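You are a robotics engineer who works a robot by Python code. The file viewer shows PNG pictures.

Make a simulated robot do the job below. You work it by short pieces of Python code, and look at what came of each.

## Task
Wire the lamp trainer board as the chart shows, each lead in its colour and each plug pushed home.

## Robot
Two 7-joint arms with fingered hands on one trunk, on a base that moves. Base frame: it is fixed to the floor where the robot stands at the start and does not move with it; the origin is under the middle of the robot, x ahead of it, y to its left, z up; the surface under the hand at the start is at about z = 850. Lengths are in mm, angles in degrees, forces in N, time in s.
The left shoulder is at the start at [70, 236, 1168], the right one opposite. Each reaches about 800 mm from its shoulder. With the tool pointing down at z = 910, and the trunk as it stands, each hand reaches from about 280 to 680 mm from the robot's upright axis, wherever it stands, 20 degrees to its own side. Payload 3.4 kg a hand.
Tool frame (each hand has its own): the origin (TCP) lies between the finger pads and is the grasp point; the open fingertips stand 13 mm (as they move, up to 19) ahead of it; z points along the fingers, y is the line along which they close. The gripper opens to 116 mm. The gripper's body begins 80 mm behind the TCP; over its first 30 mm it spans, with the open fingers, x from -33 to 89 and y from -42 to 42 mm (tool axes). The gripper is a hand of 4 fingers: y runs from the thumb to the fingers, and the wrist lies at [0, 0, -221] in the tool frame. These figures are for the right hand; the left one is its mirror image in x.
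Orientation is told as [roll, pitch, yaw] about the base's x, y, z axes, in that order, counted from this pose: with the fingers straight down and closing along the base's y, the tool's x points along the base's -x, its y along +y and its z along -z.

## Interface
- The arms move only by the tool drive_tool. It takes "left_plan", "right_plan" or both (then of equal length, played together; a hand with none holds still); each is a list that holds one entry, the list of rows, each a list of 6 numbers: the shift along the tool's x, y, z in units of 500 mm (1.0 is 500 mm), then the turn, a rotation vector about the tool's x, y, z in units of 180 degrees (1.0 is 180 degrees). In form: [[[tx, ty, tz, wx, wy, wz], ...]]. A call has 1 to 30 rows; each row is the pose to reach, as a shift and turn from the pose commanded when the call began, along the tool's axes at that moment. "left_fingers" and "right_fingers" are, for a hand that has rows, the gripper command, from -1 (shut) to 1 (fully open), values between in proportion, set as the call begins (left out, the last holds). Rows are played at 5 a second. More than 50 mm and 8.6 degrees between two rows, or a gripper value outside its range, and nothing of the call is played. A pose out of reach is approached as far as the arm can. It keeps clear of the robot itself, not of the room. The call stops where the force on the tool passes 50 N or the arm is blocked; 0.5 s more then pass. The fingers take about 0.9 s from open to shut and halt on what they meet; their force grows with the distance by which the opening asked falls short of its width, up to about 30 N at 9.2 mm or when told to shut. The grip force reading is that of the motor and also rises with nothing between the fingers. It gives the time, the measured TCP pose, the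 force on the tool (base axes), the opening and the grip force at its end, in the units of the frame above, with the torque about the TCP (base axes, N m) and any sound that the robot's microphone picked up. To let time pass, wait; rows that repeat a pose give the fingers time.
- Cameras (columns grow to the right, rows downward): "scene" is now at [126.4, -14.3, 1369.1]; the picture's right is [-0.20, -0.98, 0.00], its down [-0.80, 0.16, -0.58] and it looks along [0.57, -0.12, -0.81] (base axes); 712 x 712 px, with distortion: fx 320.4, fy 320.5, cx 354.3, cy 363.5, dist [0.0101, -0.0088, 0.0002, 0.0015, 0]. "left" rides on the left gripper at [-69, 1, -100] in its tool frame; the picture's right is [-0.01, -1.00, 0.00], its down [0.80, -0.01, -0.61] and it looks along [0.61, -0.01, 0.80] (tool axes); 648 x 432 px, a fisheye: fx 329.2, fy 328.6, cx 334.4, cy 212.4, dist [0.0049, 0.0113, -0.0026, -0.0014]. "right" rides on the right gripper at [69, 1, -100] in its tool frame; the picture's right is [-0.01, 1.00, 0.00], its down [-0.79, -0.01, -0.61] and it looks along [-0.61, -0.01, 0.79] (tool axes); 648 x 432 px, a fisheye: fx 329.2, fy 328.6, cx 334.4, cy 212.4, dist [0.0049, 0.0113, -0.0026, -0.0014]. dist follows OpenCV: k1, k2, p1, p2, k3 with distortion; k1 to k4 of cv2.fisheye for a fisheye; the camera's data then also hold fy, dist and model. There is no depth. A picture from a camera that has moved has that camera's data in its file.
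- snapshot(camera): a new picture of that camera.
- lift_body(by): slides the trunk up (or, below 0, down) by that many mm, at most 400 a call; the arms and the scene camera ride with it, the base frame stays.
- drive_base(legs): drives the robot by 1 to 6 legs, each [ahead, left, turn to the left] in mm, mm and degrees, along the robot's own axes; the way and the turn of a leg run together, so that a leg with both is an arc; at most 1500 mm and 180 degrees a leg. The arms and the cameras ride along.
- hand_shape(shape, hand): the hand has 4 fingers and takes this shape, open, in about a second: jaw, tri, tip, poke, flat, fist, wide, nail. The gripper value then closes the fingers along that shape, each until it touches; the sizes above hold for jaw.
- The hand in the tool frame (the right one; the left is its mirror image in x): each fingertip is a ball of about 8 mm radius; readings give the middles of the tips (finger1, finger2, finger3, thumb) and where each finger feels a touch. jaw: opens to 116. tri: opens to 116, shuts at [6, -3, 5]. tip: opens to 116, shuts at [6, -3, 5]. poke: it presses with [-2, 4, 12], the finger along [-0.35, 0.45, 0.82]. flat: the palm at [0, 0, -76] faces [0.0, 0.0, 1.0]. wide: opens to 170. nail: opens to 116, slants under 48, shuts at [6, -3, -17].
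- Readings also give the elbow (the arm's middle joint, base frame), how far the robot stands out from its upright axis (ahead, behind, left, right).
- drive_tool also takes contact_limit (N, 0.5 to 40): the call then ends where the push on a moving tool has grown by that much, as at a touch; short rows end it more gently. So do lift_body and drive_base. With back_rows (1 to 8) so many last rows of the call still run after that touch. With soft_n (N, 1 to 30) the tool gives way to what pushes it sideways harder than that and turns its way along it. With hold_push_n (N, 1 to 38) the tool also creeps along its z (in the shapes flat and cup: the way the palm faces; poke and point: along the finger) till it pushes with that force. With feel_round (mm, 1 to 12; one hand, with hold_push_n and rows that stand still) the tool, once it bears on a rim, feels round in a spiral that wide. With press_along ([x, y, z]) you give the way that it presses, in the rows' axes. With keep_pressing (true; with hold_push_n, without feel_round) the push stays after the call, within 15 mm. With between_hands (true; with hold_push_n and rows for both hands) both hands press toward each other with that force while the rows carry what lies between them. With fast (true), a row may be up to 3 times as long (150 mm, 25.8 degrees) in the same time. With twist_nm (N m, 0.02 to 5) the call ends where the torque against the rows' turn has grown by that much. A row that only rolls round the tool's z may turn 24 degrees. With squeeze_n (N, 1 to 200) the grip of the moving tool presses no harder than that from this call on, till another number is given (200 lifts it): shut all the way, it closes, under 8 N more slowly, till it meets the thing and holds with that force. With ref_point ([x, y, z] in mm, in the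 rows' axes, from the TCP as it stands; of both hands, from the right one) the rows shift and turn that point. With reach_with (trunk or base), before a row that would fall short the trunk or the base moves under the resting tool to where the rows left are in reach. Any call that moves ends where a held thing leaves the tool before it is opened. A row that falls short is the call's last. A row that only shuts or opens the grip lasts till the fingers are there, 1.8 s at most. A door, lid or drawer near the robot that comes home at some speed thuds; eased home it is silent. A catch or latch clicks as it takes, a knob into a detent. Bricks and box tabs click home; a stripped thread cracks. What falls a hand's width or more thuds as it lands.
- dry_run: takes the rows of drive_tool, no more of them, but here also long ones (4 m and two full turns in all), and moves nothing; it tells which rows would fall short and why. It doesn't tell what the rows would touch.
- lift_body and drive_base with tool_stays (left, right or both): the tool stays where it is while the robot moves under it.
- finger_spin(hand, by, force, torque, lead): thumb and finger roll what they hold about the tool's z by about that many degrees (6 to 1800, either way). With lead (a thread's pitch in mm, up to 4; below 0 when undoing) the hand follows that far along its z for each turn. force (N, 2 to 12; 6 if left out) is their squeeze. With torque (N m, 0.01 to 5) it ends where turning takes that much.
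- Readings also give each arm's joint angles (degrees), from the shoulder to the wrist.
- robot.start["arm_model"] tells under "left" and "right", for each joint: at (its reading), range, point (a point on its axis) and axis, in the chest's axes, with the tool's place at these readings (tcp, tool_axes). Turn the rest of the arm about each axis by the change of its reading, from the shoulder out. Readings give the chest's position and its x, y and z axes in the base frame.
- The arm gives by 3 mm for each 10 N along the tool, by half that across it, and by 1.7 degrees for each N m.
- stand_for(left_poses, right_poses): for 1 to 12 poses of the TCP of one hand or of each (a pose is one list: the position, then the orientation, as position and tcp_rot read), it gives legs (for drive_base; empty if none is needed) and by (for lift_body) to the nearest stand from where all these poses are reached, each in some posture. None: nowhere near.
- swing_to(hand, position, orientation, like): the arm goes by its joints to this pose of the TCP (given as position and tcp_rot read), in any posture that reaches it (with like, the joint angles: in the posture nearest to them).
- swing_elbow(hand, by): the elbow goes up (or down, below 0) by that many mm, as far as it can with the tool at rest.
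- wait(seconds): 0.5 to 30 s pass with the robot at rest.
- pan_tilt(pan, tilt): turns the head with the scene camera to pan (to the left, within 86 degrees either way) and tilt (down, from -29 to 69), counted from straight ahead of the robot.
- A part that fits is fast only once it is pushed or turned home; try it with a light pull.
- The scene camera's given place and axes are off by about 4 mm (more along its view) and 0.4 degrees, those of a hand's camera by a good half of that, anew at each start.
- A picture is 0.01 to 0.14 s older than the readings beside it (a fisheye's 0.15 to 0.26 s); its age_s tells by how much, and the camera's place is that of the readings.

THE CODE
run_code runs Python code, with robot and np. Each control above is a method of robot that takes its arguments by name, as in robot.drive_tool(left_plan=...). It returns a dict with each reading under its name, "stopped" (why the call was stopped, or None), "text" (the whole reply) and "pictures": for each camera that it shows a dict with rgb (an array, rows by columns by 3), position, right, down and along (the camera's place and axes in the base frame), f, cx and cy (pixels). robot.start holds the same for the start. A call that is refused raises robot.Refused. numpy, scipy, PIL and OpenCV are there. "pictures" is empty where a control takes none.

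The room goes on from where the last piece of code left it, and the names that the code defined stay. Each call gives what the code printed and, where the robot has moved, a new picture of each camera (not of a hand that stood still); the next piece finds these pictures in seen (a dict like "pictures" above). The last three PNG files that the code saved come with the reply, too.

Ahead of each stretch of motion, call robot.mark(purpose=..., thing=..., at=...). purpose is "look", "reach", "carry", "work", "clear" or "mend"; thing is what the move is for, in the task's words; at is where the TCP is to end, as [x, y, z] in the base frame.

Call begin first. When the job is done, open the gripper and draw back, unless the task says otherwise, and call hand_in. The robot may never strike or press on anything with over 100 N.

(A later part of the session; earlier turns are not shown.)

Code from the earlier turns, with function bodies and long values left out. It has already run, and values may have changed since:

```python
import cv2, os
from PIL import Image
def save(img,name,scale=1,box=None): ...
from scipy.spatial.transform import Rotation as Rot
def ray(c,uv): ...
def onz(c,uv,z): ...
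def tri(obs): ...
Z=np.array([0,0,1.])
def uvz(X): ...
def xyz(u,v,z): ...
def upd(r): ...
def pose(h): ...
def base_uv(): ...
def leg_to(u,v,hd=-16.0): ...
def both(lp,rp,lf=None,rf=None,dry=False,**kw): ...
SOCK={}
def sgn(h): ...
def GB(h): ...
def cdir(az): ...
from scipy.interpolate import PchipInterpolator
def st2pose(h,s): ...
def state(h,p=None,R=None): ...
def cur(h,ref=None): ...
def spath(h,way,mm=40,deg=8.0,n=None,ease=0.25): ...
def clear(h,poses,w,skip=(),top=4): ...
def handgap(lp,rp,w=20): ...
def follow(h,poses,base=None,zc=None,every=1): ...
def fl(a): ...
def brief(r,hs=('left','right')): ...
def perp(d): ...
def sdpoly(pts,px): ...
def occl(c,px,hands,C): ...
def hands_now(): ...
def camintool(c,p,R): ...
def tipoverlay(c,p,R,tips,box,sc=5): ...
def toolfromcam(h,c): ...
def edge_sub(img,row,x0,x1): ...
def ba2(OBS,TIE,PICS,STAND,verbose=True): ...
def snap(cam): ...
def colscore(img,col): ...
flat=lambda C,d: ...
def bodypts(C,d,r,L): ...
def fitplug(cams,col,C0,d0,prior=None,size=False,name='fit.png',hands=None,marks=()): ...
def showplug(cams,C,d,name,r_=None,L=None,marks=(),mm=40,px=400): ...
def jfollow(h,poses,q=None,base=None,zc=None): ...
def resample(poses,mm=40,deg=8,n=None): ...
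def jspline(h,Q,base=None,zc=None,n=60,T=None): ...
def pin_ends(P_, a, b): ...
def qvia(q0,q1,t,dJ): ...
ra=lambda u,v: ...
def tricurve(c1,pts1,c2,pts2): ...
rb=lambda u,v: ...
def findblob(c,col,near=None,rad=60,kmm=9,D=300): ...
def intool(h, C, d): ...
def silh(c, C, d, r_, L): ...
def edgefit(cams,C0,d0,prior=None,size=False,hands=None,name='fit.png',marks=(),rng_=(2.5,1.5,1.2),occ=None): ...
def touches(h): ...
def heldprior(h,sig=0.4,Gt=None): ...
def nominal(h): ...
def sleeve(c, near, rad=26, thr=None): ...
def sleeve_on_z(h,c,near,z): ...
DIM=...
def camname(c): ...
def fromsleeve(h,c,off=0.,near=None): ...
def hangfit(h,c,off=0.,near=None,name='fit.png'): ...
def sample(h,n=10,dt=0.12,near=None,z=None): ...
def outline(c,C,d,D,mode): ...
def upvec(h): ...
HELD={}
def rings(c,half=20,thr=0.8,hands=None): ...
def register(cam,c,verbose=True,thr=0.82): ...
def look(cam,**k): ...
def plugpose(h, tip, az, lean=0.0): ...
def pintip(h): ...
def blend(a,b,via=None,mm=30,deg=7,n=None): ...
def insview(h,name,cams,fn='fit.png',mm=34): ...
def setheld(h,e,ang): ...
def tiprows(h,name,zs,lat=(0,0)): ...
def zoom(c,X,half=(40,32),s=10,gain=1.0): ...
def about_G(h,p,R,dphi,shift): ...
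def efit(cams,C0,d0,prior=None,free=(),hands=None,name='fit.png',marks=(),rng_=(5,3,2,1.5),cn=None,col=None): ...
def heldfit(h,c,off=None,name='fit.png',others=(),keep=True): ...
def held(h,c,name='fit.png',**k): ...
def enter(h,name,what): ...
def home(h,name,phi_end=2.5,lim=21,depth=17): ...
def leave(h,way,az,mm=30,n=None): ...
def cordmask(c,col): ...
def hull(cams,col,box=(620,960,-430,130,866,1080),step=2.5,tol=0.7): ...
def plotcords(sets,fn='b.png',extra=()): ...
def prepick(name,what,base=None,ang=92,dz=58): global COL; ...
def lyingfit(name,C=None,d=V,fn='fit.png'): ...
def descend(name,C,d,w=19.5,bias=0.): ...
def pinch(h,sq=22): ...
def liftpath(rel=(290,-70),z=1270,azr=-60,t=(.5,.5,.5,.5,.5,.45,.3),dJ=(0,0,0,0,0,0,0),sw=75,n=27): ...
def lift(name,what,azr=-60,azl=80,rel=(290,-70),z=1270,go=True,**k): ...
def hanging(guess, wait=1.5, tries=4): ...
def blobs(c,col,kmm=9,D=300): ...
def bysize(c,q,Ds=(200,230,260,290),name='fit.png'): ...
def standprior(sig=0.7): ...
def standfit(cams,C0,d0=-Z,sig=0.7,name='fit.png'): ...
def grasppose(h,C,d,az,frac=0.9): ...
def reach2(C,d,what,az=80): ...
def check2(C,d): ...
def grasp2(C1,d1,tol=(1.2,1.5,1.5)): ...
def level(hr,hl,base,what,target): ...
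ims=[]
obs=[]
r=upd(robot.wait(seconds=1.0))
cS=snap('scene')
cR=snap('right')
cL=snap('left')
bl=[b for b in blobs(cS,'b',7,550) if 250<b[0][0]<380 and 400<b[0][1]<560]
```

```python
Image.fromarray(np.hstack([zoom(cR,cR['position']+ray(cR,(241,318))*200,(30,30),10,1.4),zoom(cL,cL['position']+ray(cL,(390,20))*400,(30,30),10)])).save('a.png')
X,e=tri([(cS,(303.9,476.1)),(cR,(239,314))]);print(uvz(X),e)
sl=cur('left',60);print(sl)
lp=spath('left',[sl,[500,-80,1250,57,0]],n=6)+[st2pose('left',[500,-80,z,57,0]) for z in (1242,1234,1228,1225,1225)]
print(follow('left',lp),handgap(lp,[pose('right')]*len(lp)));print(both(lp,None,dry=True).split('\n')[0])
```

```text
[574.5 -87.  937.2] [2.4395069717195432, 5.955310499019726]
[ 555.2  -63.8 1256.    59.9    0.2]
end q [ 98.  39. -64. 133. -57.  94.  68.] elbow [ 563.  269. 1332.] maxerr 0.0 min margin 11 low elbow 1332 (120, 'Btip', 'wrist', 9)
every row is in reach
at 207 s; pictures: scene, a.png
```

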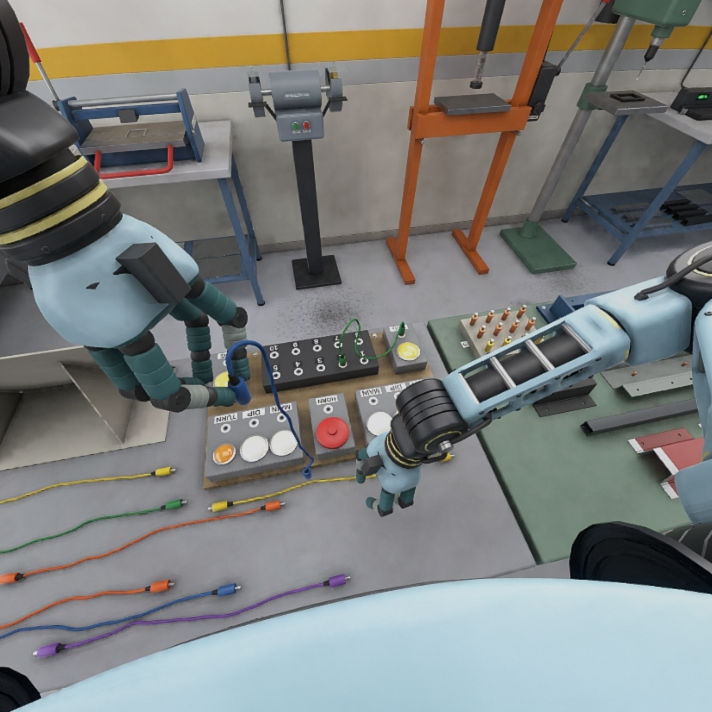

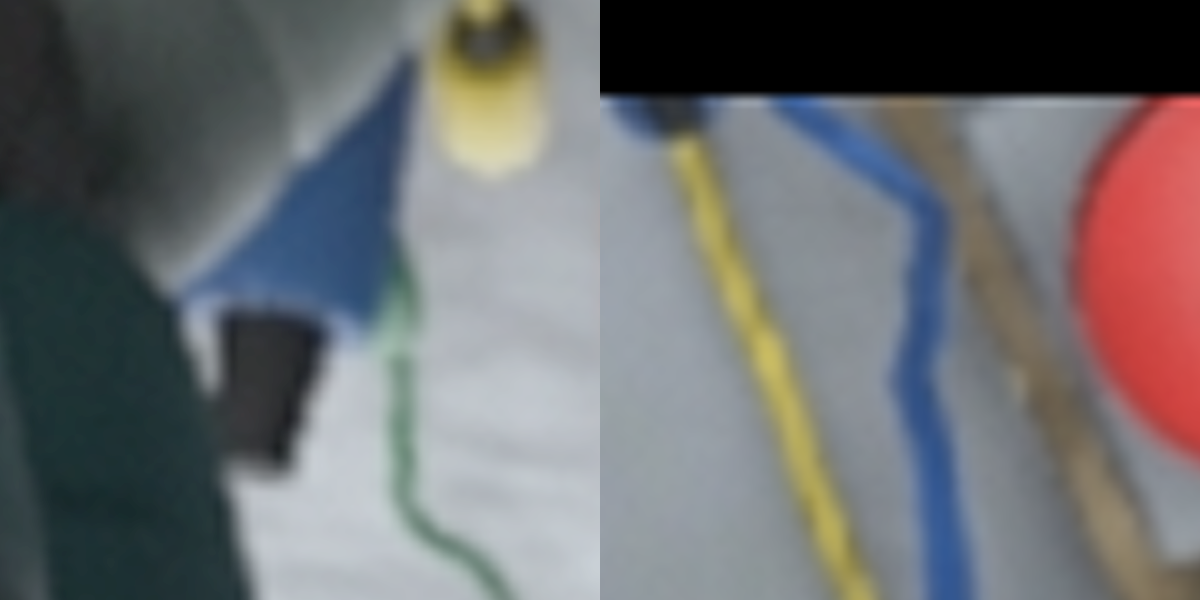

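```python
for D in (200,220,240,260): print(D,uvz(cR['position']+ray(cR,(238,319))*D))
lp=spath('left',[sl,[502,-80,1236,57,0]],n=6)
lp=[st2pose('left',sl+(np.array([502,-80,1236,57,0])-sl)*(i+1)/6) for i in range(6)]
r=both(lp,None);brief(r,['left'])
cS=snap('scene');cR=snap('right')
print([b for b in blobs(cS,'b',7,550) if 250<b[0][0]<380 and 400<b[0][1]<560],blobs(cR,'b',9,220))
```

```text
200 [ 576.  -105.2  947.8]
220 [578.6 -86.4 941.7]
240 [581.3 -67.5 935.6]
260 [583.9 -48.6 929.5]
stopped None clock 213.2 base [ 266.5 -118.5  -16.3] chest z 1285.1
left [ 504.3  -81.5 1236.4   57.2   -0.1] F [ 0.1 -1.3  0.4] w 2.7 g 8.2 q [100.4, 38.4, -63.3, 130.6, -55.3, 94.7, 67.6] el [ 563.  267. 1341.] tips [[-18.4, 6.2, 3.4], [18.7, 10.0, 4.2], [19.1, -13.1, 3.9], [-19.0, -5.3, 3.9]]
  > left_touch: [-, [19.9, 4.5, 5.0], [21.2, -8.3, 5.0], -]
  > stops so far: 1
[([266.9, 433.8], 734), ([321.1, 506.5], 82)] [([317.5, 265.8], 827)]
at 214 s; pictures: scene, left
```

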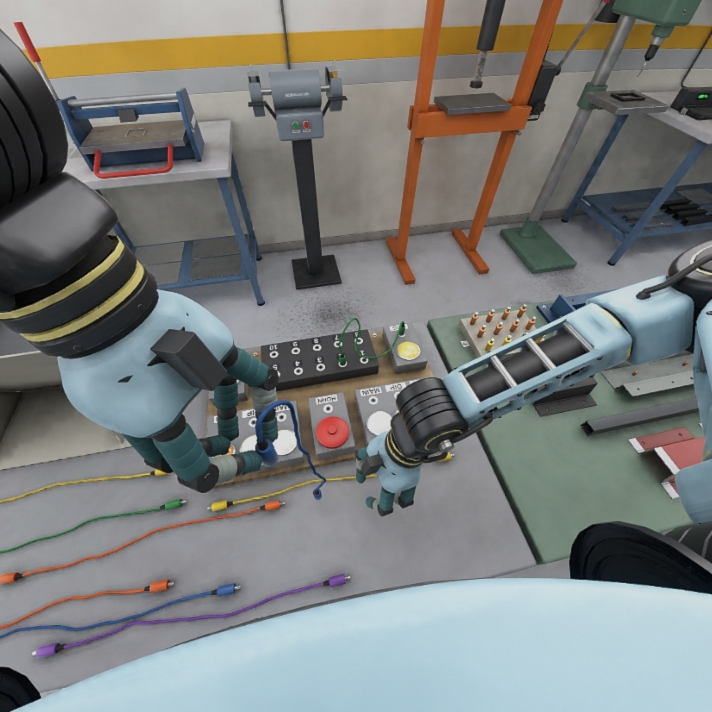

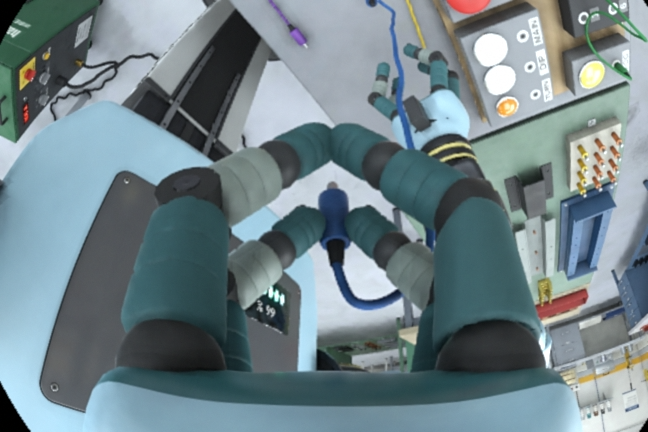

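```python
cS=snap('scene');cR=snap('right')
bs=[b for b in blobs(cS,'b',7,550) if 290<b[0][0]<380 and 470<b[0][1]<560];br=blobs(cR,'b',9,220);print(bs,br)
X,e=tri([(cS,bs[0][0]),(cR,br[0][0])]);print(uvz(X),e)
C,d=bysize(cR,br[0][0],Ds=(170,190,210,230));print('tip',uvz(C+d*22.5))
save(cR['rgb'],'r.png',1.5)
```

```text
[([321.2, 505.2], 86)] [([310.0, 265.7], 829)]
[ 529.9 -106.6  906.6] [2.8909482138853853, 7.074891638661392]
[ 534.2 -105.8  908.2] [  0.3 -14.5 -98.9] ([41], 9.2)
tip [ 534.3 -109.1  886. ]
at 215 s; pictures: fit.png, r.png
```

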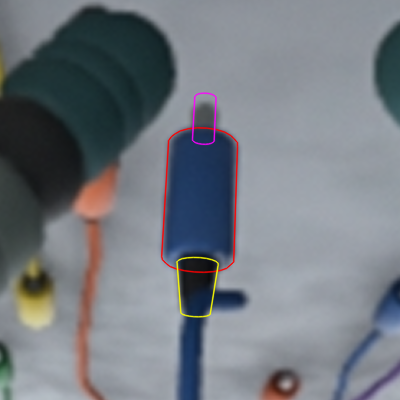

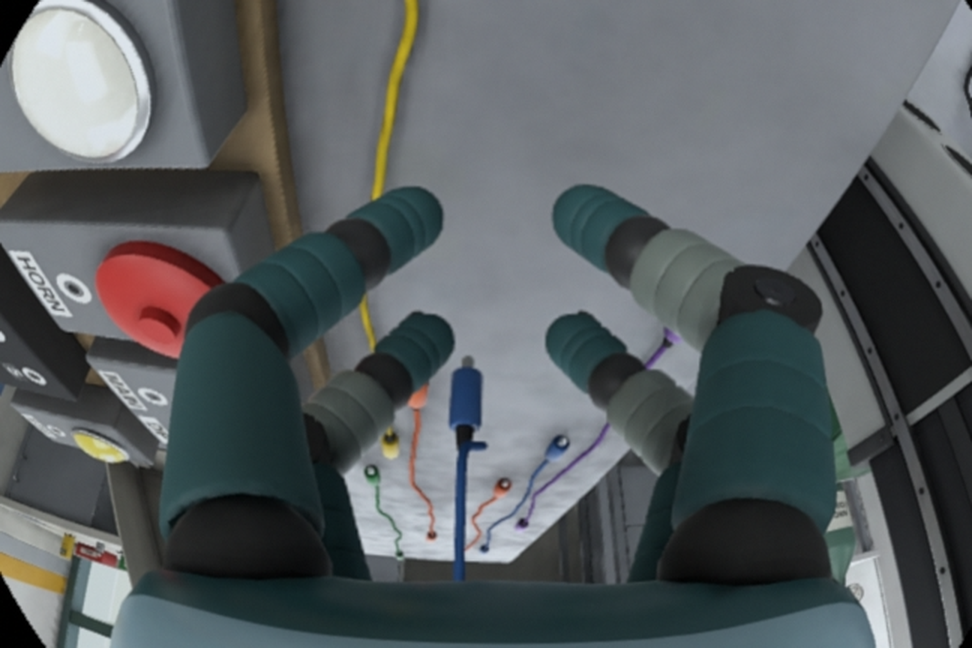

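```python
s=cur('left',57)
lp=[st2pose('left',[502,-80,z,57,0]) for z in (1227,1217,1209,1204,1201,1200,1200)]
r=both(lp,None);brief(r,['left'])
r=upd(robot.wait(seconds=0.5))
cS=snap('scene');cR=snap('right')
bs=[b for b in blobs(cS,'b',7,550) if 290<b[0][0]<380 and 470<b[0][1]<560];br=blobs(cR,'b',9,220);print(bs,br)
X,e=tri([(cS,bs[0][0]),(cR,br[0][0])]);print(uvz(X),e)
C,d=bysize(cR,br[0][0],Ds=(190,210,230,250));print('tip',uvz(C+d*22.5))
save(cR['rgb'],'r.png',1.5)
```

```text
stopped None clock 217.0 base [ 266.5 -118.5  -16.3] chest z 1285.1
left [ 501.9  -79.4 1200.5   56.8   -0.3] F [ 0.4 -0.1 -0.7] w 2.7 g 8.5 q [96.2, 40.2, -66.6, 134.9, -60.3, 91.7, 67.0] el [ 561.  277. 1322.] tips [[-18.4, 6.2, 3.4], [18.7, 10.0, 4.2], [19.1, -13.1, 3.9], [-19.0, -5.3, 3.9]]
  > left_touch: [-, [20.2, 5.1, 5.1], [20.9, -8.2, 5.0], -]
  > stops so far: 1
[([322.0, 503.7], 78)] [([308.8, 217.1], 593)]
[ 536.4 -107.6  869.8] [0.23131409720221074, 0.5534710629255991]
[ 537.4 -108.2  873.1] [  0.3 -10.4 -99.5] ([24], 5.1)
tip [ 537.5 -110.6  850.7]
at 218 s; pictures: scene, left, fit.png, r.png
```

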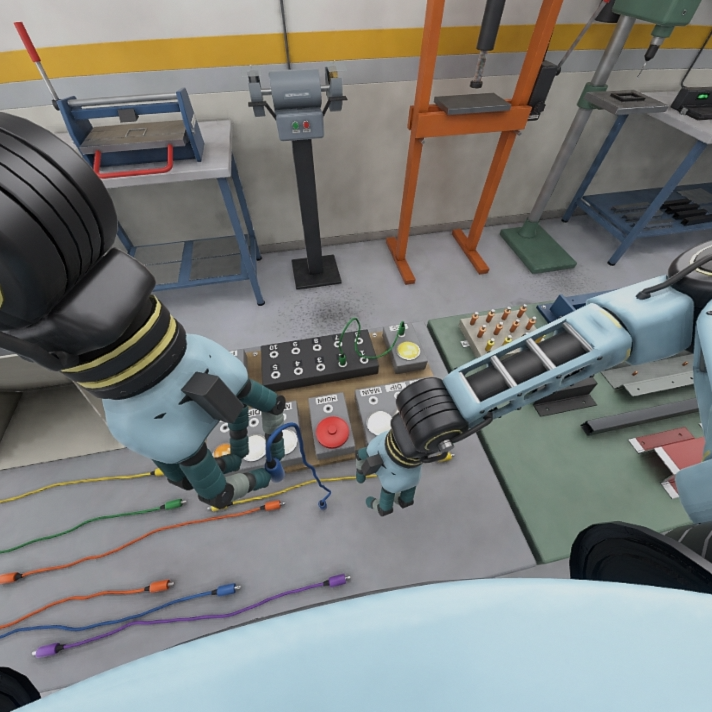

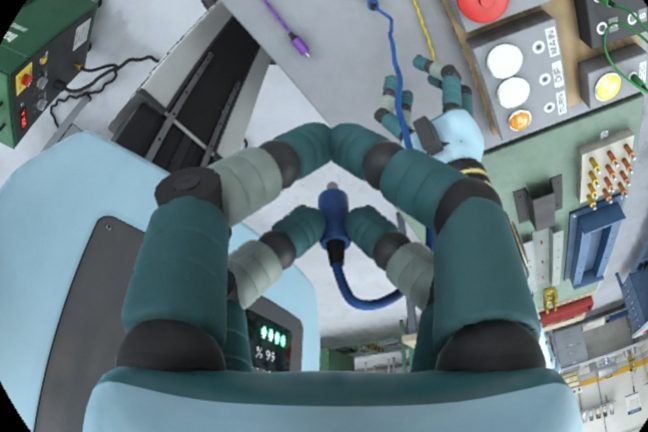

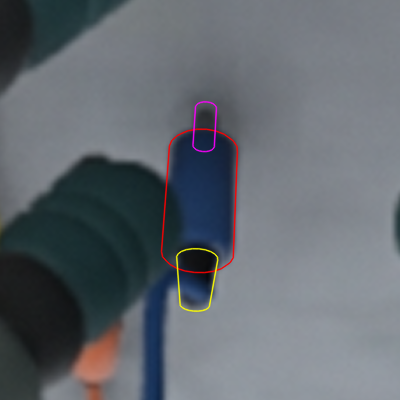

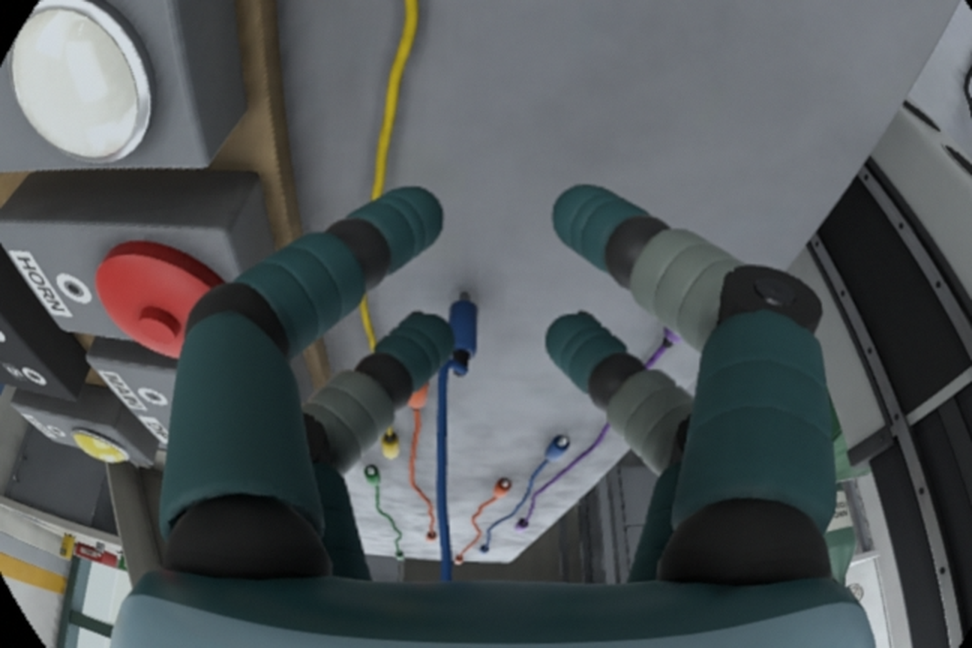

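```python
r=upd(robot.wait(seconds=0.5));cS=snap('scene');cR=snap('right');cL=snap('left')
print(blobs(cR,'b',9,220))
g=hull([cS,cR,cL],'b',box=(500,590,-160,-60,880,1100),step=1.5,tol=0.8)
for z in range(880,1100,10):
    m=(g[:,2]>=z)&(g[:,2]<z+10)
    if m.any(): print(z,g[m].mean(0).round(1),g[m].std(0).round(1),m.sum())
C,d=efit([cR,cS],C,d,prior=standprior(0.7));print(uvz(C),uvz(d),efit.info)
```

```text
[([309.2, 217.5], 608)]
880 [ 535.8 -110.   883.9] [3.2 5.1 2.9] 419
890 [ 538.5 -115.   894.8] [2.5 5.8 2.9] 273
900 [ 542.6 -122.6  903.6] [2.4 2.8 2.3] 93
910 [ 545.2 -121.7  915.2] [0.9 2.  3. ] 57
920 [ 544.8 -119.4  924.9] [1.2 2.4 3. ] 90
930 [ 544.6 -117.2  934.4] [1.1 2.4 2.6] 64
940 [ 543.7 -114.9  944.8] [1.2 2.5 2.9] 91
950 [ 543.2 -113.4  954.7] [1.2 2.1 2.9] 88
960 [ 541.9 -112.6  964.9] [1.2 1.9 2.5] 65
970 [ 540.3 -112.3  974.6] [1.2 1.7 2.9] 55
980 [ 539.8 -112.1  983.7] [0.9 1.4 2.1] 34
[ 536.6 -105.7  871. ] [ 0.  -0.2 -1. ] ([28, 21], 36.0)
at 219 s; pictures: scene, fit.png
```

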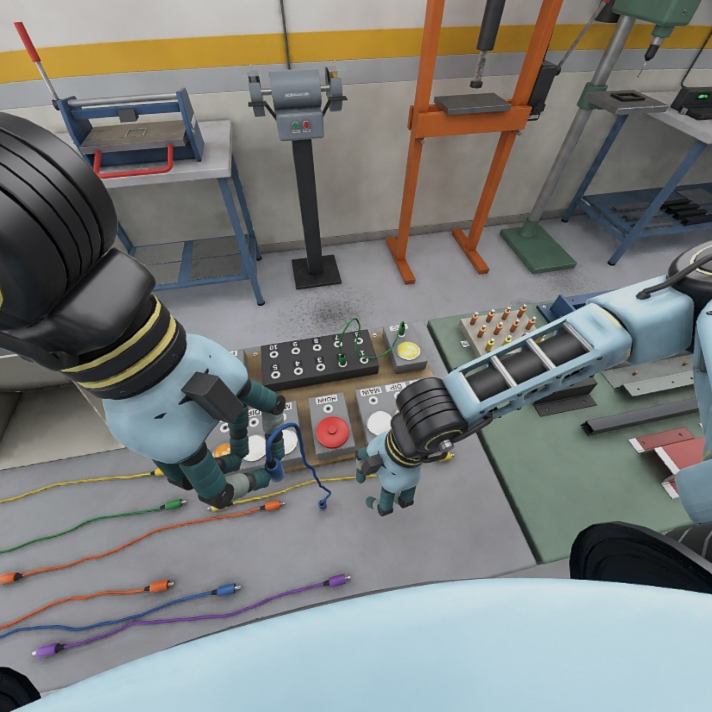

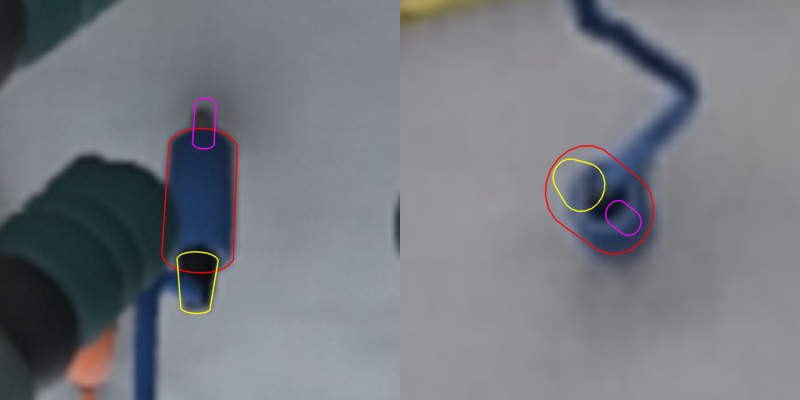

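```python
def one(h,rows,f=None,**kw): return both(rows if h=='left' else None,rows if h=='right' else None,**({} if f is None else {('lf' if h=='left' else 'rf'):f}),**kw)
def standfit(cams,C0,d0=-Z,sig=0.7,name='fit.png',h='left'):
    C,d=efit(cams,C0,d0,prior=standprior(sig),name=name,marks=[xyz(*state(h)[:3])]);print('plug',uvz(C),'lean',np.round(np.degrees(np.arcsin(uvz(d)[:2])),1),'tip z %.1f'%(C+d*22.5)[2],efit.info);return C,d
AIM=0.6
def check2(C,d,h='left'):
    c=snap(h);best=None
    for o in(-4,0,4):
        for y in(-2.5,2.5):
            C1,d1=efit([c],C+upvec(h)*o+pose(h)[1][:,1]*y,d,prior=standprior(1.0),name=None);sc=efit.info[1]-2*sum(efit.info[0])
            if best is None or sc<best[0]: best=(sc,C1,d1)
    C1,d1=standfit([c],best[1],best[2],1.0,h=h);e,a=intool(h,C1,d1)
    Cz,dz=efit([c],C1,d1,prior=standprior(0.05),name=None);Cs,ds=efit([c],C1,d1,prior=standprior(50),name=None)
    print('in hand',e,a,'| by table height',intool(h,Cz,dz)[0],'| by size',intool(h,Cs,ds)[0],'| by first view',intool(h,C,d)[0]);return C1,d1
def reach2(C,d,what,az=80,h='left',frac=0.9,purpose='reach'):
    tg=grasppose(h,C,d,az,frac);bk=cdir(az);tg=(tg[0]-bk*AIM,tg[1])
    lp=blend(pose(h),tg,[(tg[0]+bk*45+Z*12,tg[1]),(tg[0]+bk*14+Z*1,tg[1])],mm=22);lp+=[tg];print(len(lp),clear(h,lp,25,top=3))
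    robot.mark(purpose=purpose,thing=what,at=fl(tg[0]))
    r=one(h,lp);brief(r,[h])
    return check2(C,d,h)
C,d=standfit([cR],xyz(537.4,-108.2,872),-Z,h='right')
C1,d1=reach2(C,d,'loose plug of the blue lead',az=-80,h='right',frac=0.3,purpose='mend')
```

```text
plug [ 536.7 -106.9  872. ] lean [ 0.8 -8.6] tip z 849.7 ([28], 7.4)
7 [(13.4, 'table', 'Atip', 5), (16.5, 'hornb', 'Afin', 4), (18.2, 'horn', 'Afin', 3)]
stopped None clock 222.0 base [ 266.5 -118.5  -16.3] chest z 1285.5
right [ 536.1 -104.1  880.2  -79.6    2.8] F [-0.2 -0.6  0. ] w 24.0 g 0.1 q [82.4, 22.7, -121.7, 120.7, -117.3, 52.8, 95.8] el [ 593. -439. 1236.] tips [[18.6, 19.4, 4.8], [-18.9, 19.3, 4.3], [-18.6, -20.0, 5.4], [18.9, -19.7, 4.7]]
  > left_touch: [-, [19.7, 5.1, 4.9], [21.1, -8.0, 4.2], -]
  > stops so far: 1
plug [ 535.5 -108.7  873.8] lean [ 1.6 -6.3] tip z 851.4 ([39], 11.8)
in hand [ 3.2  0.5 -0.6] [ 3.8 -0.5] | by table height [1.2 0.5 1. ] | by size [ 3.3  0.5 -0.6] | by first view [ 1.3 -1.2  1.1]
at 222 s; pictures: scene, right, fit.png
```

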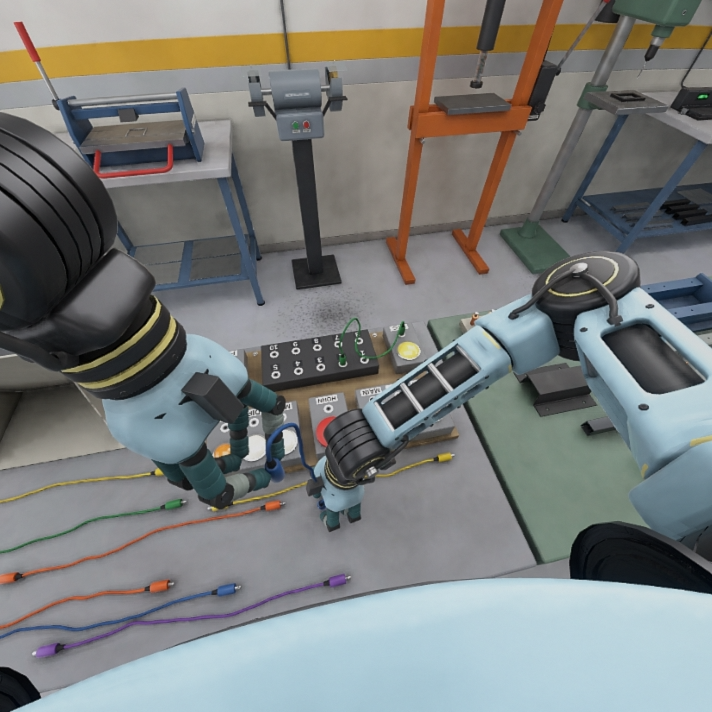

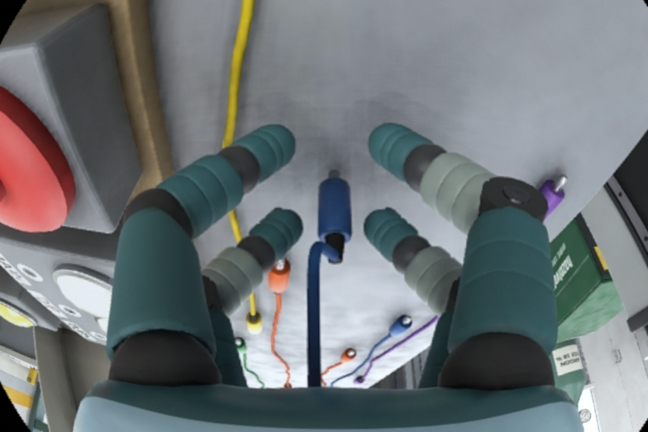

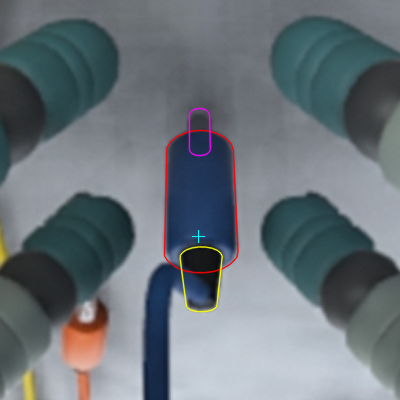

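```python
p,R=pose('right');sh=upvec('right')*1.4
r=one('right',[(p+sh,R)]*3,-1,squeeze_n=6);brief(r,['right'])
c=snap('right');held('right',c,name='a.png')
```

```text
stopped None clock 223.2 base [ 266.5 -118.5  -16.3] chest z 1285.5
right [ 536.9 -105.5  878.6  -79.6    2.8] F [-0.2 -0.1 -0.3] w 0.0 g 5.4 q [82.4, 23.1, -121.8, 120.8, -117.4, 52.6, 95.6] el [ 588. -440. 1234.] tips [[19.1, 8.2, 4.3], [-18.6, 17.6, 4.7], [-19.4, -11.9, 5.3], [18.3, -5.5, 5.4]]
  > left_mean force: [0.08, 0.02, -0.43]
  > left_touch: [-, [20.4, 4.8, 4.9], [20.4, -8.1, 5.2], -]
  > right_mean force: [0.09, -0.03, 0.28]
  > right_touch: [-, [-19.0, 9.2, 4.0], [-17.6, -5.5, 4.4], -]
  > stops so far: 1
right held: off 1.0 [ 0.9  2.  -0.5] [ 2.6 -2.9] ([29], 4.7)
at 223 s; pictures: scene, right, a.png
```

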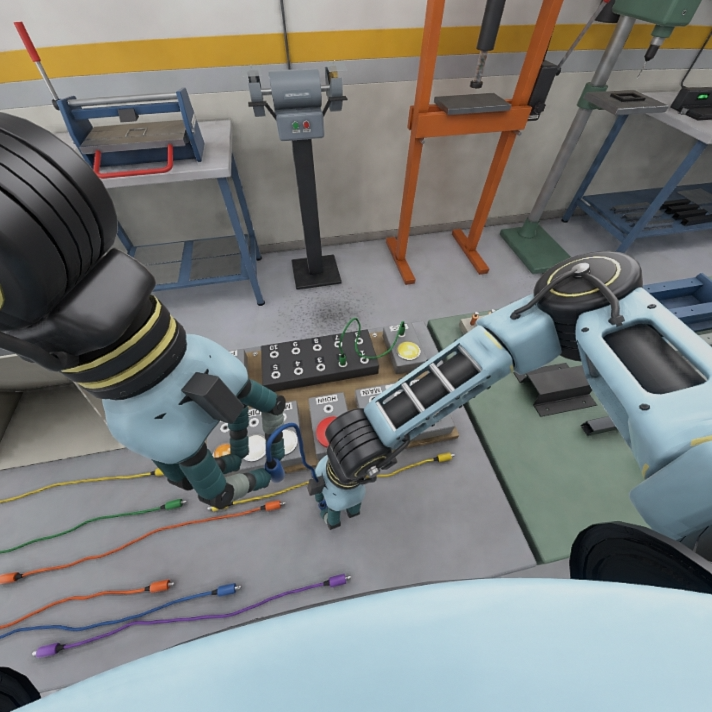

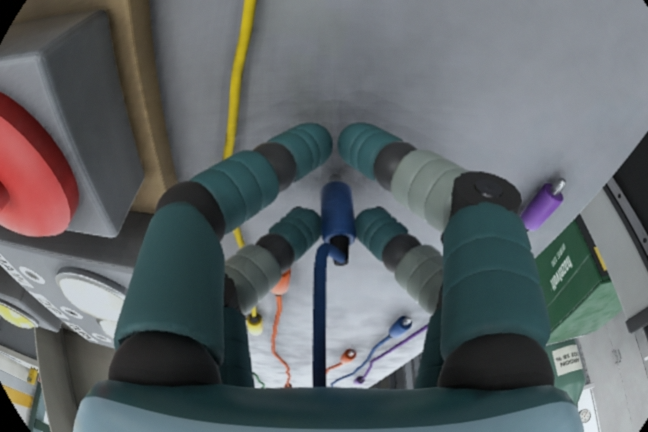

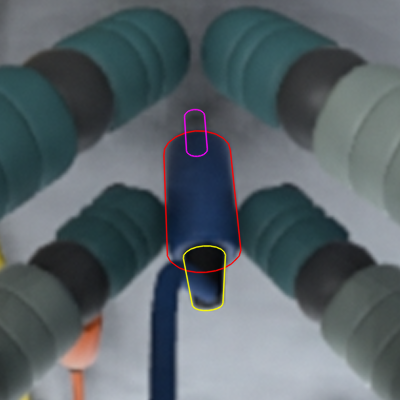

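```python
def carry2(wl,wr,what,target,mm=22,go=True,sq=8,dmax=335,base=None):
    snap('left');snap('right');sl=cur('left',wl[0][3]);sr=cur('right',wr[0][3]);wl=[sl]+[np.array(w,float) for w in wl];wr=[sr]+[np.array(w,float) for w in wr]
    WL=np.array(wl);WR=np.array(wr)
    d=np.maximum(*[np.maximum(np.linalg.norm(np.diff(W[:,:3],axis=0),axis=1)/mm,np.linalg.norm(np.diff(W[:,3:],axis=0),axis=1)/6) for W in(WL,WR)])+1e-3
    t=np.r_[0,np.cumsum(d)];n=min(29,int(np.ceil(t[-1]))+1);w=np.ones(n);w[0]=0.5;w[-1]=0.5;x=np.cumsum(w)/w.sum()*t[-1];out=[]
    for h,W in(('left',WL),('right',WR)):
        ps=[st2pose(h,s) for s in PchipInterpolator(t,W)(x)];dR=Rot.from_matrix(pose(h)[1]@st2pose(h,W[0])[1].T).as_rotvec()
        o=[]
        for i,(p,R) in enumerate(ps):
            R2=Rot.from_rotvec(dR*(1-(i+1)/n)).as_matrix()@R;o.append((p+R@GB(h)-R2@GB(h),R2))
        out.append(o+[o[-1]])
    lp,rp=out
    D=[int(np.linalg.norm(state('left',*a)[:3]-state('right',*b)[:3])) for a,b in zip(lp,rp)];hg=handgap(lp,rp);cl=clear('left',lp[1:],14,top=2);cr=clear('right',rp[1:],14,top=2);print(len(rp),D,hg,cl,cr)
    print(follow('left',lp));print(follow('right',rp))
    t=both(lp,rp,dry=True).split('\n')[0];print(t)
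    if not go or not(t.startswith('every row') or 'other arm' in t) or hg[0]<20 or cl[0][0]<10 or cr[0][0]<10 or max(D[1:])>max(dmax,D[0]): print('NOT MOVED');return
    robot.mark(purpose='carry',thing=what,at=fl(lp[-1][0]))
    r=both(lp,rp,lf=-1,rf=-1,squeeze_n=sq)
    if r['stopped']: brief(r);return
    b=base_uv()
    if base is not None and np.hypot(b[0]-base[0],b[1]-base[1])>10: r=upd(robot.drive_base(legs=[leg_to(*base)]))
    brief(r);return True
wl=[[535,-20,1100,64,0],[610,-20,1000,70,1],[700,-48,952,70,2]]
wr=[[548,-160,925,-86,2],[630,-235,965,-108,1],[775,-255,955,-135,0]]
carry2(wl,wr,'blue lead to RIGHT MAIN and socket 1','RMAIN',go=False)
```

```text
20 [312, 289, 269, 252, 238, 225, 213, 206, 205, 209, 214, 219, 222, 223, 224, 223, 222, 221, 220, 220] (66, 'Btip', 'wrist', 0) [(30.8, 'lamp3', 'Atip', 16), (34.5, 'hlR', 'Atip', 18)] [(24.0, 'hornb', 'Afin', 0), (26.7, 'table', 'Atip', 0)]
end q [ 71.  40. -88. 100. -96.  74.  40.] elbow [ 556.  268. 1214.] maxerr 0.0 min margin 1 low elbow 1214
end q [  94.   45. -116.  103.  -97.   52.  105.] elbow [ 548. -530. 1288.] maxerr 0.0 min margin 10 low elbow 1239
every row is in reach
NOT MOVED
at 223 s; pictures: scene
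```

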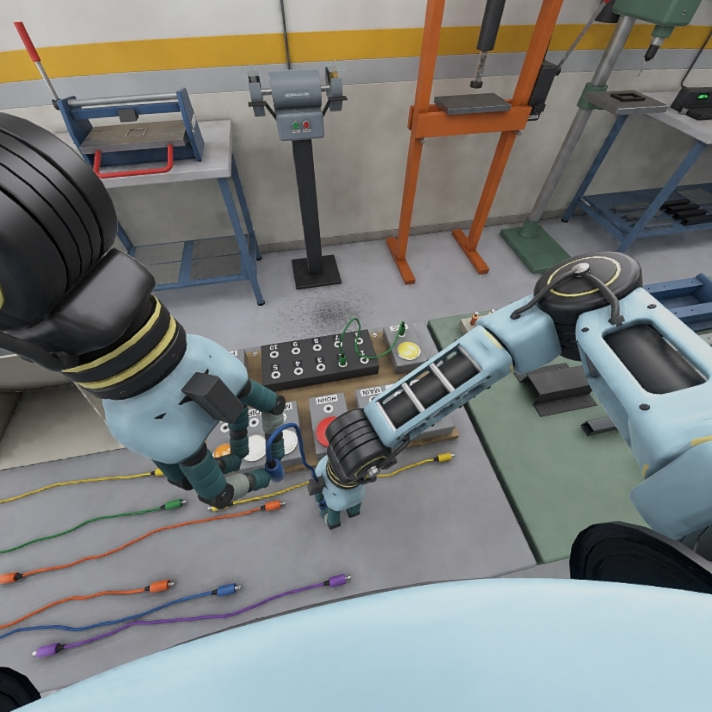

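```python
if carry2(wl,wr,'blue lead to RIGHT MAIN and socket 1','RMAIN'):
    cR=look('right');cL=look('left');held('right',cR,name='a.png');held('left',cL,name='b.png')
```

```text
20 [312, 289, 269, 252, 238, 225, 213, 206, 205, 209, 214, 219, 222, 223, 224, 223, 222, 221, 220, 220] (66, 'Btip', 'wrist', 0) [(30.8, 'lamp3', 'Atip', 16), (34.5, 'hlR', 'Atip', 18)] [(24.0, 'hornb', 'Afin', 0), (26.7, 'table', 'Atip', 0)]
end q [ 71.  40. -88. 100. -96.  74.  40.] elbow [ 556.  268. 1214.] maxerr 0.0 min margin 1 low elbow 1214
end q [  94.   45. -116.  103.  -97.   52.  105.] elbow [ 548. -530. 1288.] maxerr 0.0 min margin 10 low elbow 1239
every row is in reach
stopped None clock 227.7 base [ 266.5 -118.5  -16.3] chest z 1297.7
left [699.3 -49.7 952.4  70.1   2.2] F [ 0.6 -0.3 -0.4] w 2.5 g 8.5 q [68.7, 38.9, -86.7, 99.7, -98.4, 74.3, 40.0] el [ 553.  268. 1213.] tips [[-18.4, 6.2, 3.4], [18.7, 10.0, 4.2], [18.7, -11.6, 3.7], [-19.0, -5.3, 3.9]]
right [ 773.4 -256.7  952.3 -135.     0.1] F [0.1 0.2 0. ] w 2.2 g 8.2 q [91.1, 45.3, -114.4, 102.9, -99.3, 52.3, 105.3] el [ 547. -529. 1290.] tips [[19.6, 7.7, 4.3], [-19.1, 15.0, 3.7], [-18.8, -10.3, 4.3], [19.3, -4.2, 4.2]]
  > left_touch: [-, [20.5, 4.5, 4.4], [20.9, -6.5, 4.9], -]
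  > right_touch: [-, [-18.9, 8.8, 3.6], [-17.4, -4.6, 5.1], -]
  > stops so far: 1
right reg ['8', '9', '10', 'RDIP', 'LMAIN'] [-2.1  0.7 -0.9] [0.04, 0.03, 0.22] res 0.9
left reg ['6', '7', '3', '8', '4', '9', '5', '10', 'RDIP'] [-0.7  0.4 -0.5] [0.02, 0.05, -0.06] res 0.2
right held: off 1.3 [-5.3  1.8 13.3] [-26.6  -1.8] ([24], 2.9)
left held: off -2.5 [-14.7  -0.5  17.9] [-33.4   0.2] ([18], 5.7)
at 228 s; pictures: scene, right, left, a.png, b.png
```

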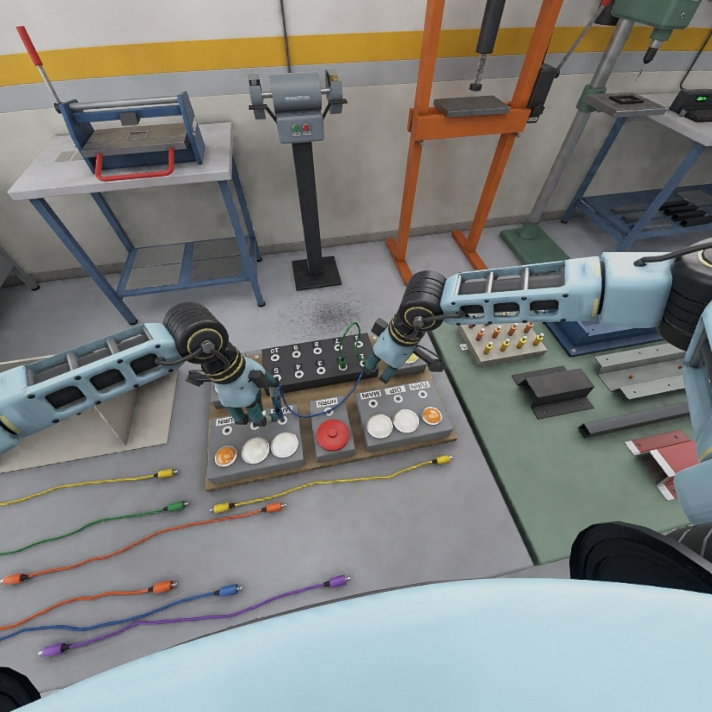

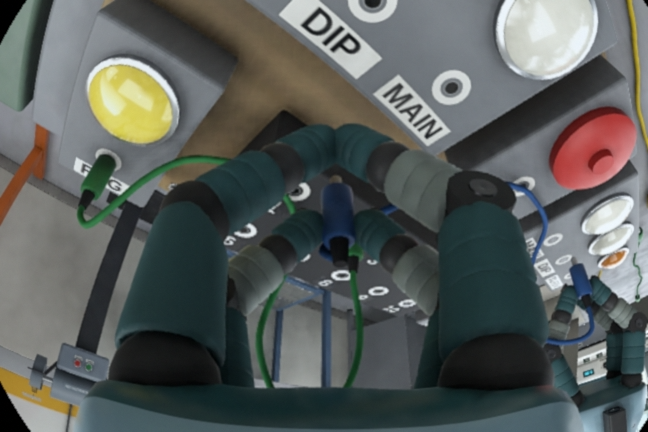

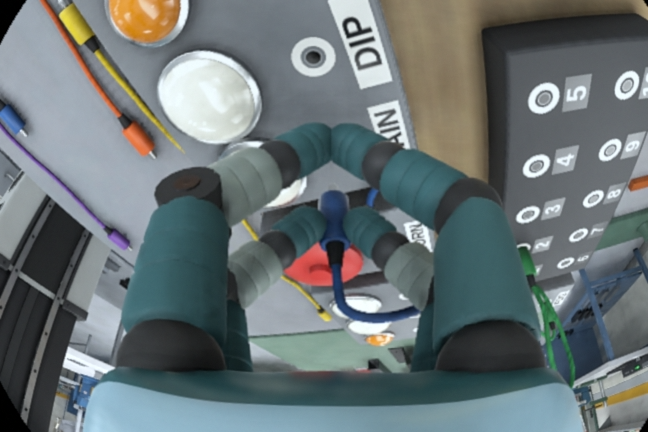

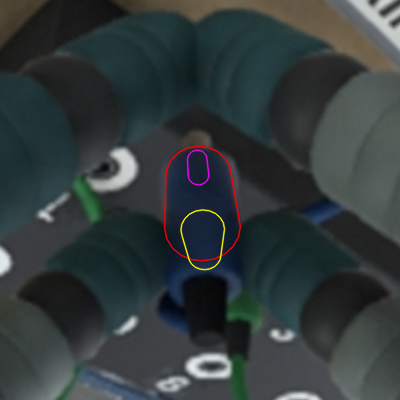

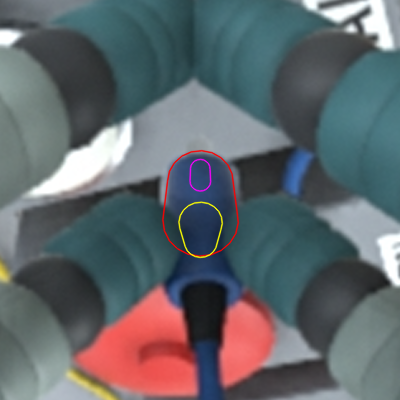

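```python
LAST={'right':(np.array([0.9,2,-0.5]),np.array([2.6,-2.9])),'left':(np.array([-2.8,-1,-1.8]),np.array([-0.9,3.2]))}
def heldCd(h,e,a):
    setheld(h,e,a);p,R=pose(h);return p+R@HELD[h][0],R@HELD[h][1]
def held(h,c,name='fit.png',others=(),fresh=False):
    t=touches(h);off=0.
    if t and t[1] is not None and t[2] is not None: off=float((np.mean([t[1][0],t[2][0]])*sgn(h)+19)*1.5)
    e0,a0=(np.array([off,0,0.]),np.array([2.,0])) if fresh or h not in LAST else LAST[h]
    sg=(2.5,6.) if fresh else (1.0,3.5)
    def pr(C,d):
        e,a=intool(h,C,d);return np.r_[(e[0]-off)/0.4,(e[1]-e0[1])/2,(e[2]-e0[2])/sg[0],(a[0]-a0[0])/sg[1],(a[1]-a0[1])/5]
    best=None
    for da in((-7,0,7) if fresh else (-4,0,4)):
        for dz in((-3,0,3) if fresh else (0,)):
            C0,d0=heldCd(h,[off,e0[1],e0[2]+dz],[a0[0]+da,a0[1]])
            C,d=efit([c]+list(others),C0,d0,prior=pr,name=None,rng_=(3,2,1.5,1.5));sc=efit.info[1]-2*sum(efit.info[0])
            if best is None or sc<best[0]: best=(sc,C,d,efit.info)
    _,C,d,inf=best
    if name: showplug([c]+list(others),C,d,name)
    e,a=intool(h,C,d);print(h,'held: off %.1f'%off,e,a,inf);LAST[h]=(e,a);setheld(h,e,[a[0]-1.5,a[1]]);return e,a
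held('right',cR,name='a.png');held('left',cL,name='b.png',others=[cR])
cS=look('scene');save(cS['rgb'],'s.png',5,(230,300,470,470))
```

```text
right held: off 1.3 [-0.1  2.  -0.2] [ 3.1 -2.6] ([31], 27.0)
left held: off -2.5 [-5.5 -0.8 -0.8] [-0.3  2.5] ([26, 29], 47.5)
scene reg ['3', '8', '4', '9', '10', 'RTURN', 'LMAIN', 'LDIP', 'LTURN'] [0.1 0.1 0. ] [-0.01, 0.01, 0.03] res 0.1
at 228 s; pictures: a.png, b.png, s.png
```

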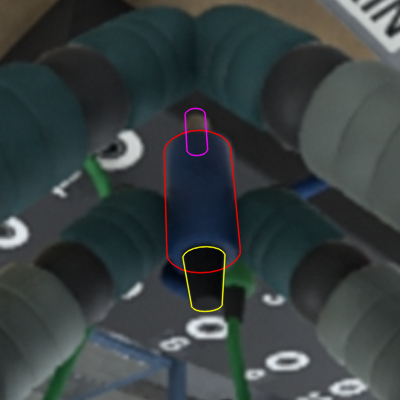

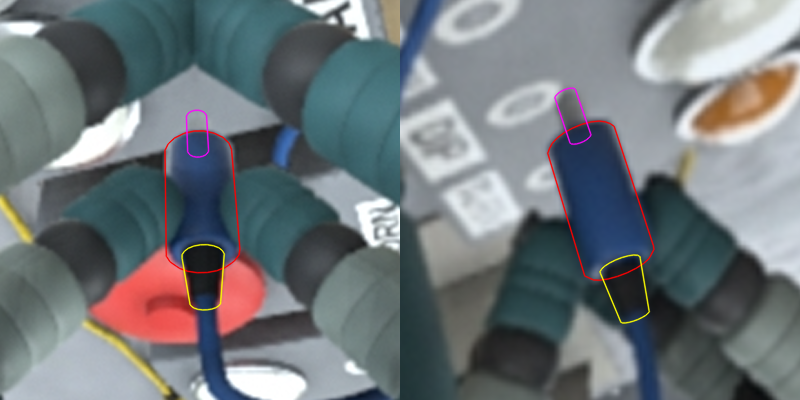

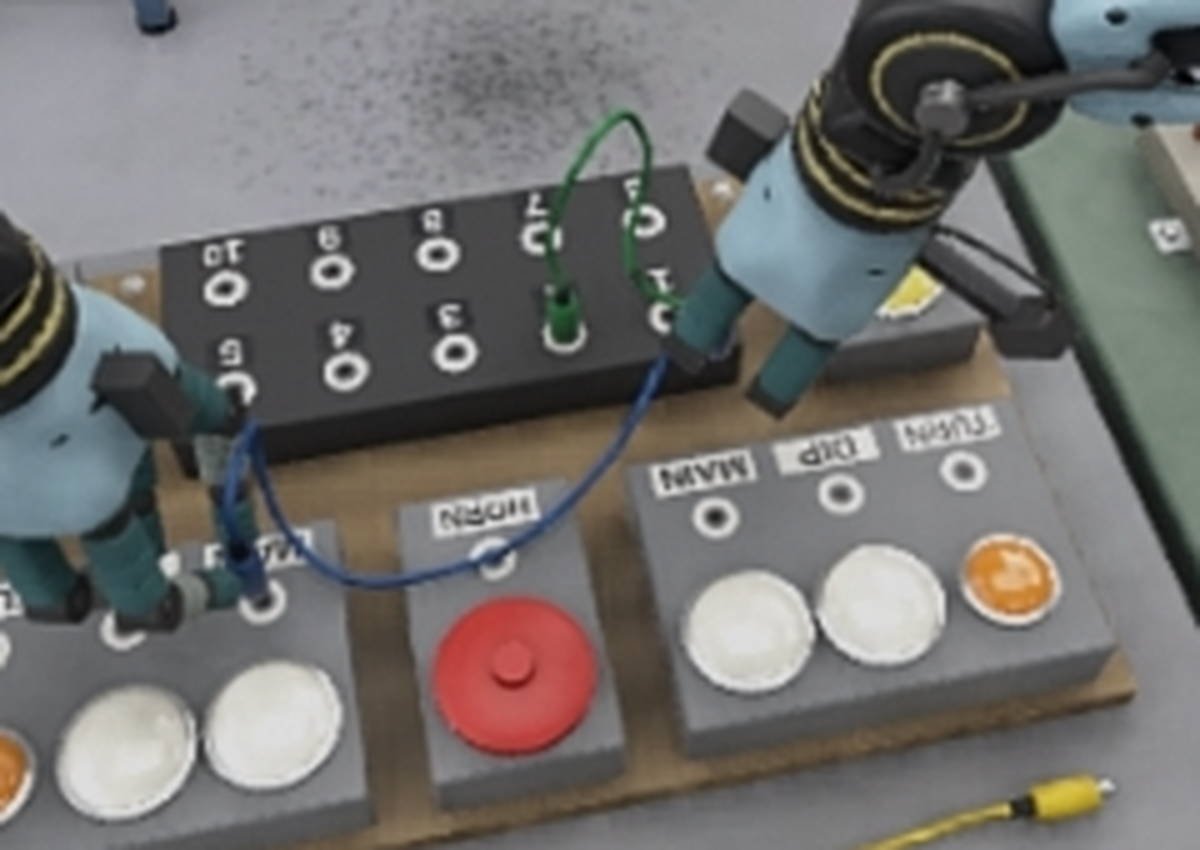

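```python
p,R=pose('left');C0,d0=p+R@HELD['left'][0],R@HELD['left'][1]
for cams in([cL],[cL,cR],[cL,cS],[cR,cS],[cL,cR,cS]):
    C,d=efit(cams,C0,d0,name='b.png',rng_=(3,2,1.5,1.5),prior=lambda C,d:(d-d0)*8);print([camname(c) for c in cams],intool('left',C,d),efit.info,'tip-socket',uvz(C+d*22.5-xyz(*SOCK['RMAIN'])))
print(DIM)
```

```text
['left'] (array([-11.8,  -0.9,   3.9]), array([5. , 2.6])) ([26], 17.2) tip-socket [-12.1  -3.1  17.9]
['left', 'right'] (array([-5.6, -0.9, -0.7]), array([-0.3,  2.4])) ([26, 29], 37.7) tip-socket [-10.9  -0.   22.5]
['left', 'scene'] (array([-5. , -1. , -1.2]), array([-0.3,  2. ])) ([26, 17], 43.3) tip-socket [-10.5   0.4  23. ]
['right', 'scene'] (array([-4.1, -0.4, -0.2]), array([-9.4, -0.8])) ([28, 20], 46.9) tip-socket [-10.9  -3.4  22.3]
['left', 'right', 'scene'] (array([-5.4, -0.8, -0.8]), array([-0.3,  2.4])) ([26, 29, 16], 60.6) tip-socket [-10.9   0.1  22.7]
{'left': {'r': 6.75, 'L': 26.0, 'rb': 3.95, 're': 2.68, 'Ls': 10.1}, 'right': {'r': 6.75, 'L': 26.0, 'rb': 3.95, 're': 2.68, 'Ls': 10.1}, 'scene': {'r': 6.75, 'L': 26.0, 'rb': 3.95, 're': 2.68, 'Ls': 10.1}}
at 228 s; pictures: b.png
```

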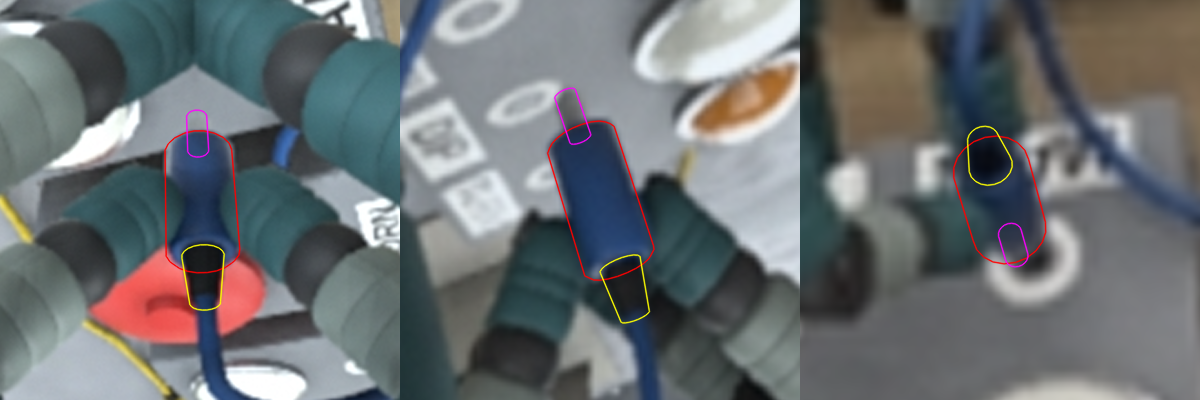

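```python
def multifit(h,cams,name='fit.png',sig=(1.5,1.5,1.0,3.,4.),keep=True):
    e0,a0=LAST[h];C0,d0=heldCd(h,e0,a0)
    def pr(C,d):
        e,a=intool(h,C,d);return np.r_[e-e0,a-a0]/np.array(sig)
    C,d=efit(cams,C0,d0,prior=pr,name=None,rng_=(3,2,1.5,1.5));e,a=intool(h,C,d);print(h,'multi',e,a,efit.info)
    if keep: LAST[h]=(e,a);setheld(h,e,a)
    else: setheld(h,e0,a0)
    if name: showplug(cams,C,d,name)
    return C,d
LAST['left']=(np.array([-5.3,-0.9,-0.8]),np.array([-0.3,2.4]));setheld('left',*LAST['left'])
tg=plugpose('left',xyz(*SOCK['RMAIN'])+Z*8,70);print(state('left',*tg))
rows=blend(pose('left'),tg,n=3)+[tg]
robot.mark(purpose='carry',thing='blue plug to RIGHT MAIN',at=fl(tg[0]))
r=one('left',rows);brief(r,['left'])
cL=look('left');cR=look('right');cS=look('scene')
multifit('left',[cL,cR,cS],name=None);insview('left','RMAIN',[cL,cR,cS])
```

```text
[708.8 -47.2 937.2  70.    0.3]
stopped None clock 229.0 base [ 266.5 -118.5  -16.3] chest z 1297.7
left [712.7 -49.1 936.   69.8   0.1] F [0.1 0.7 0.1] w 2.5 g 7.6 q [66.4, 39.1, -86.5, 97.1, -99.3, 69.7, 36.1] el [ 549.  267. 1207.] tips [[-18.4, 6.2, 3.4], [18.7, 10.0, 4.2], [18.7, -11.6, 3.7], [-19.0, -5.3, 3.9]]
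  > left_touch: [-, [20.8, 4.8, 4.5], [20.5, -7.3, 5.1], -]
  > right_touch: [-, [-18.9, 9.0, 4.0], [-17.6, -4.8, 4.6], -]
  > stops so far: 1
left reg ['6', '7', '8', '4', '9', '5', '10', 'RDIP', 'LMAIN'] [-0.9 -1.4 -0.3] [0.03, 0.11, 0.02] res 0.5
right reg ['9', '10', 'RMAIN', 'LMAIN'] [-1.7  0.6 -0.4] [0.04, 0.0, 0.15] res 0.4
scene reg ['3', '8', '4', '9', '10', 'RTURN', 'LMAIN', 'LDIP', 'LTURN'] [0.1 0.  0. ] [-0.01, 0.01, 0.03] res 0.1
left multi [-5.1 -1.  -1.1] [-0.8  2. ] ([26, 30, 17], 41.8)
tip - socket [ 1.6 -2.2  6.9] lean [ 0.3 -0.9]
at 229 s; pictures: scene, left, fit.png
```

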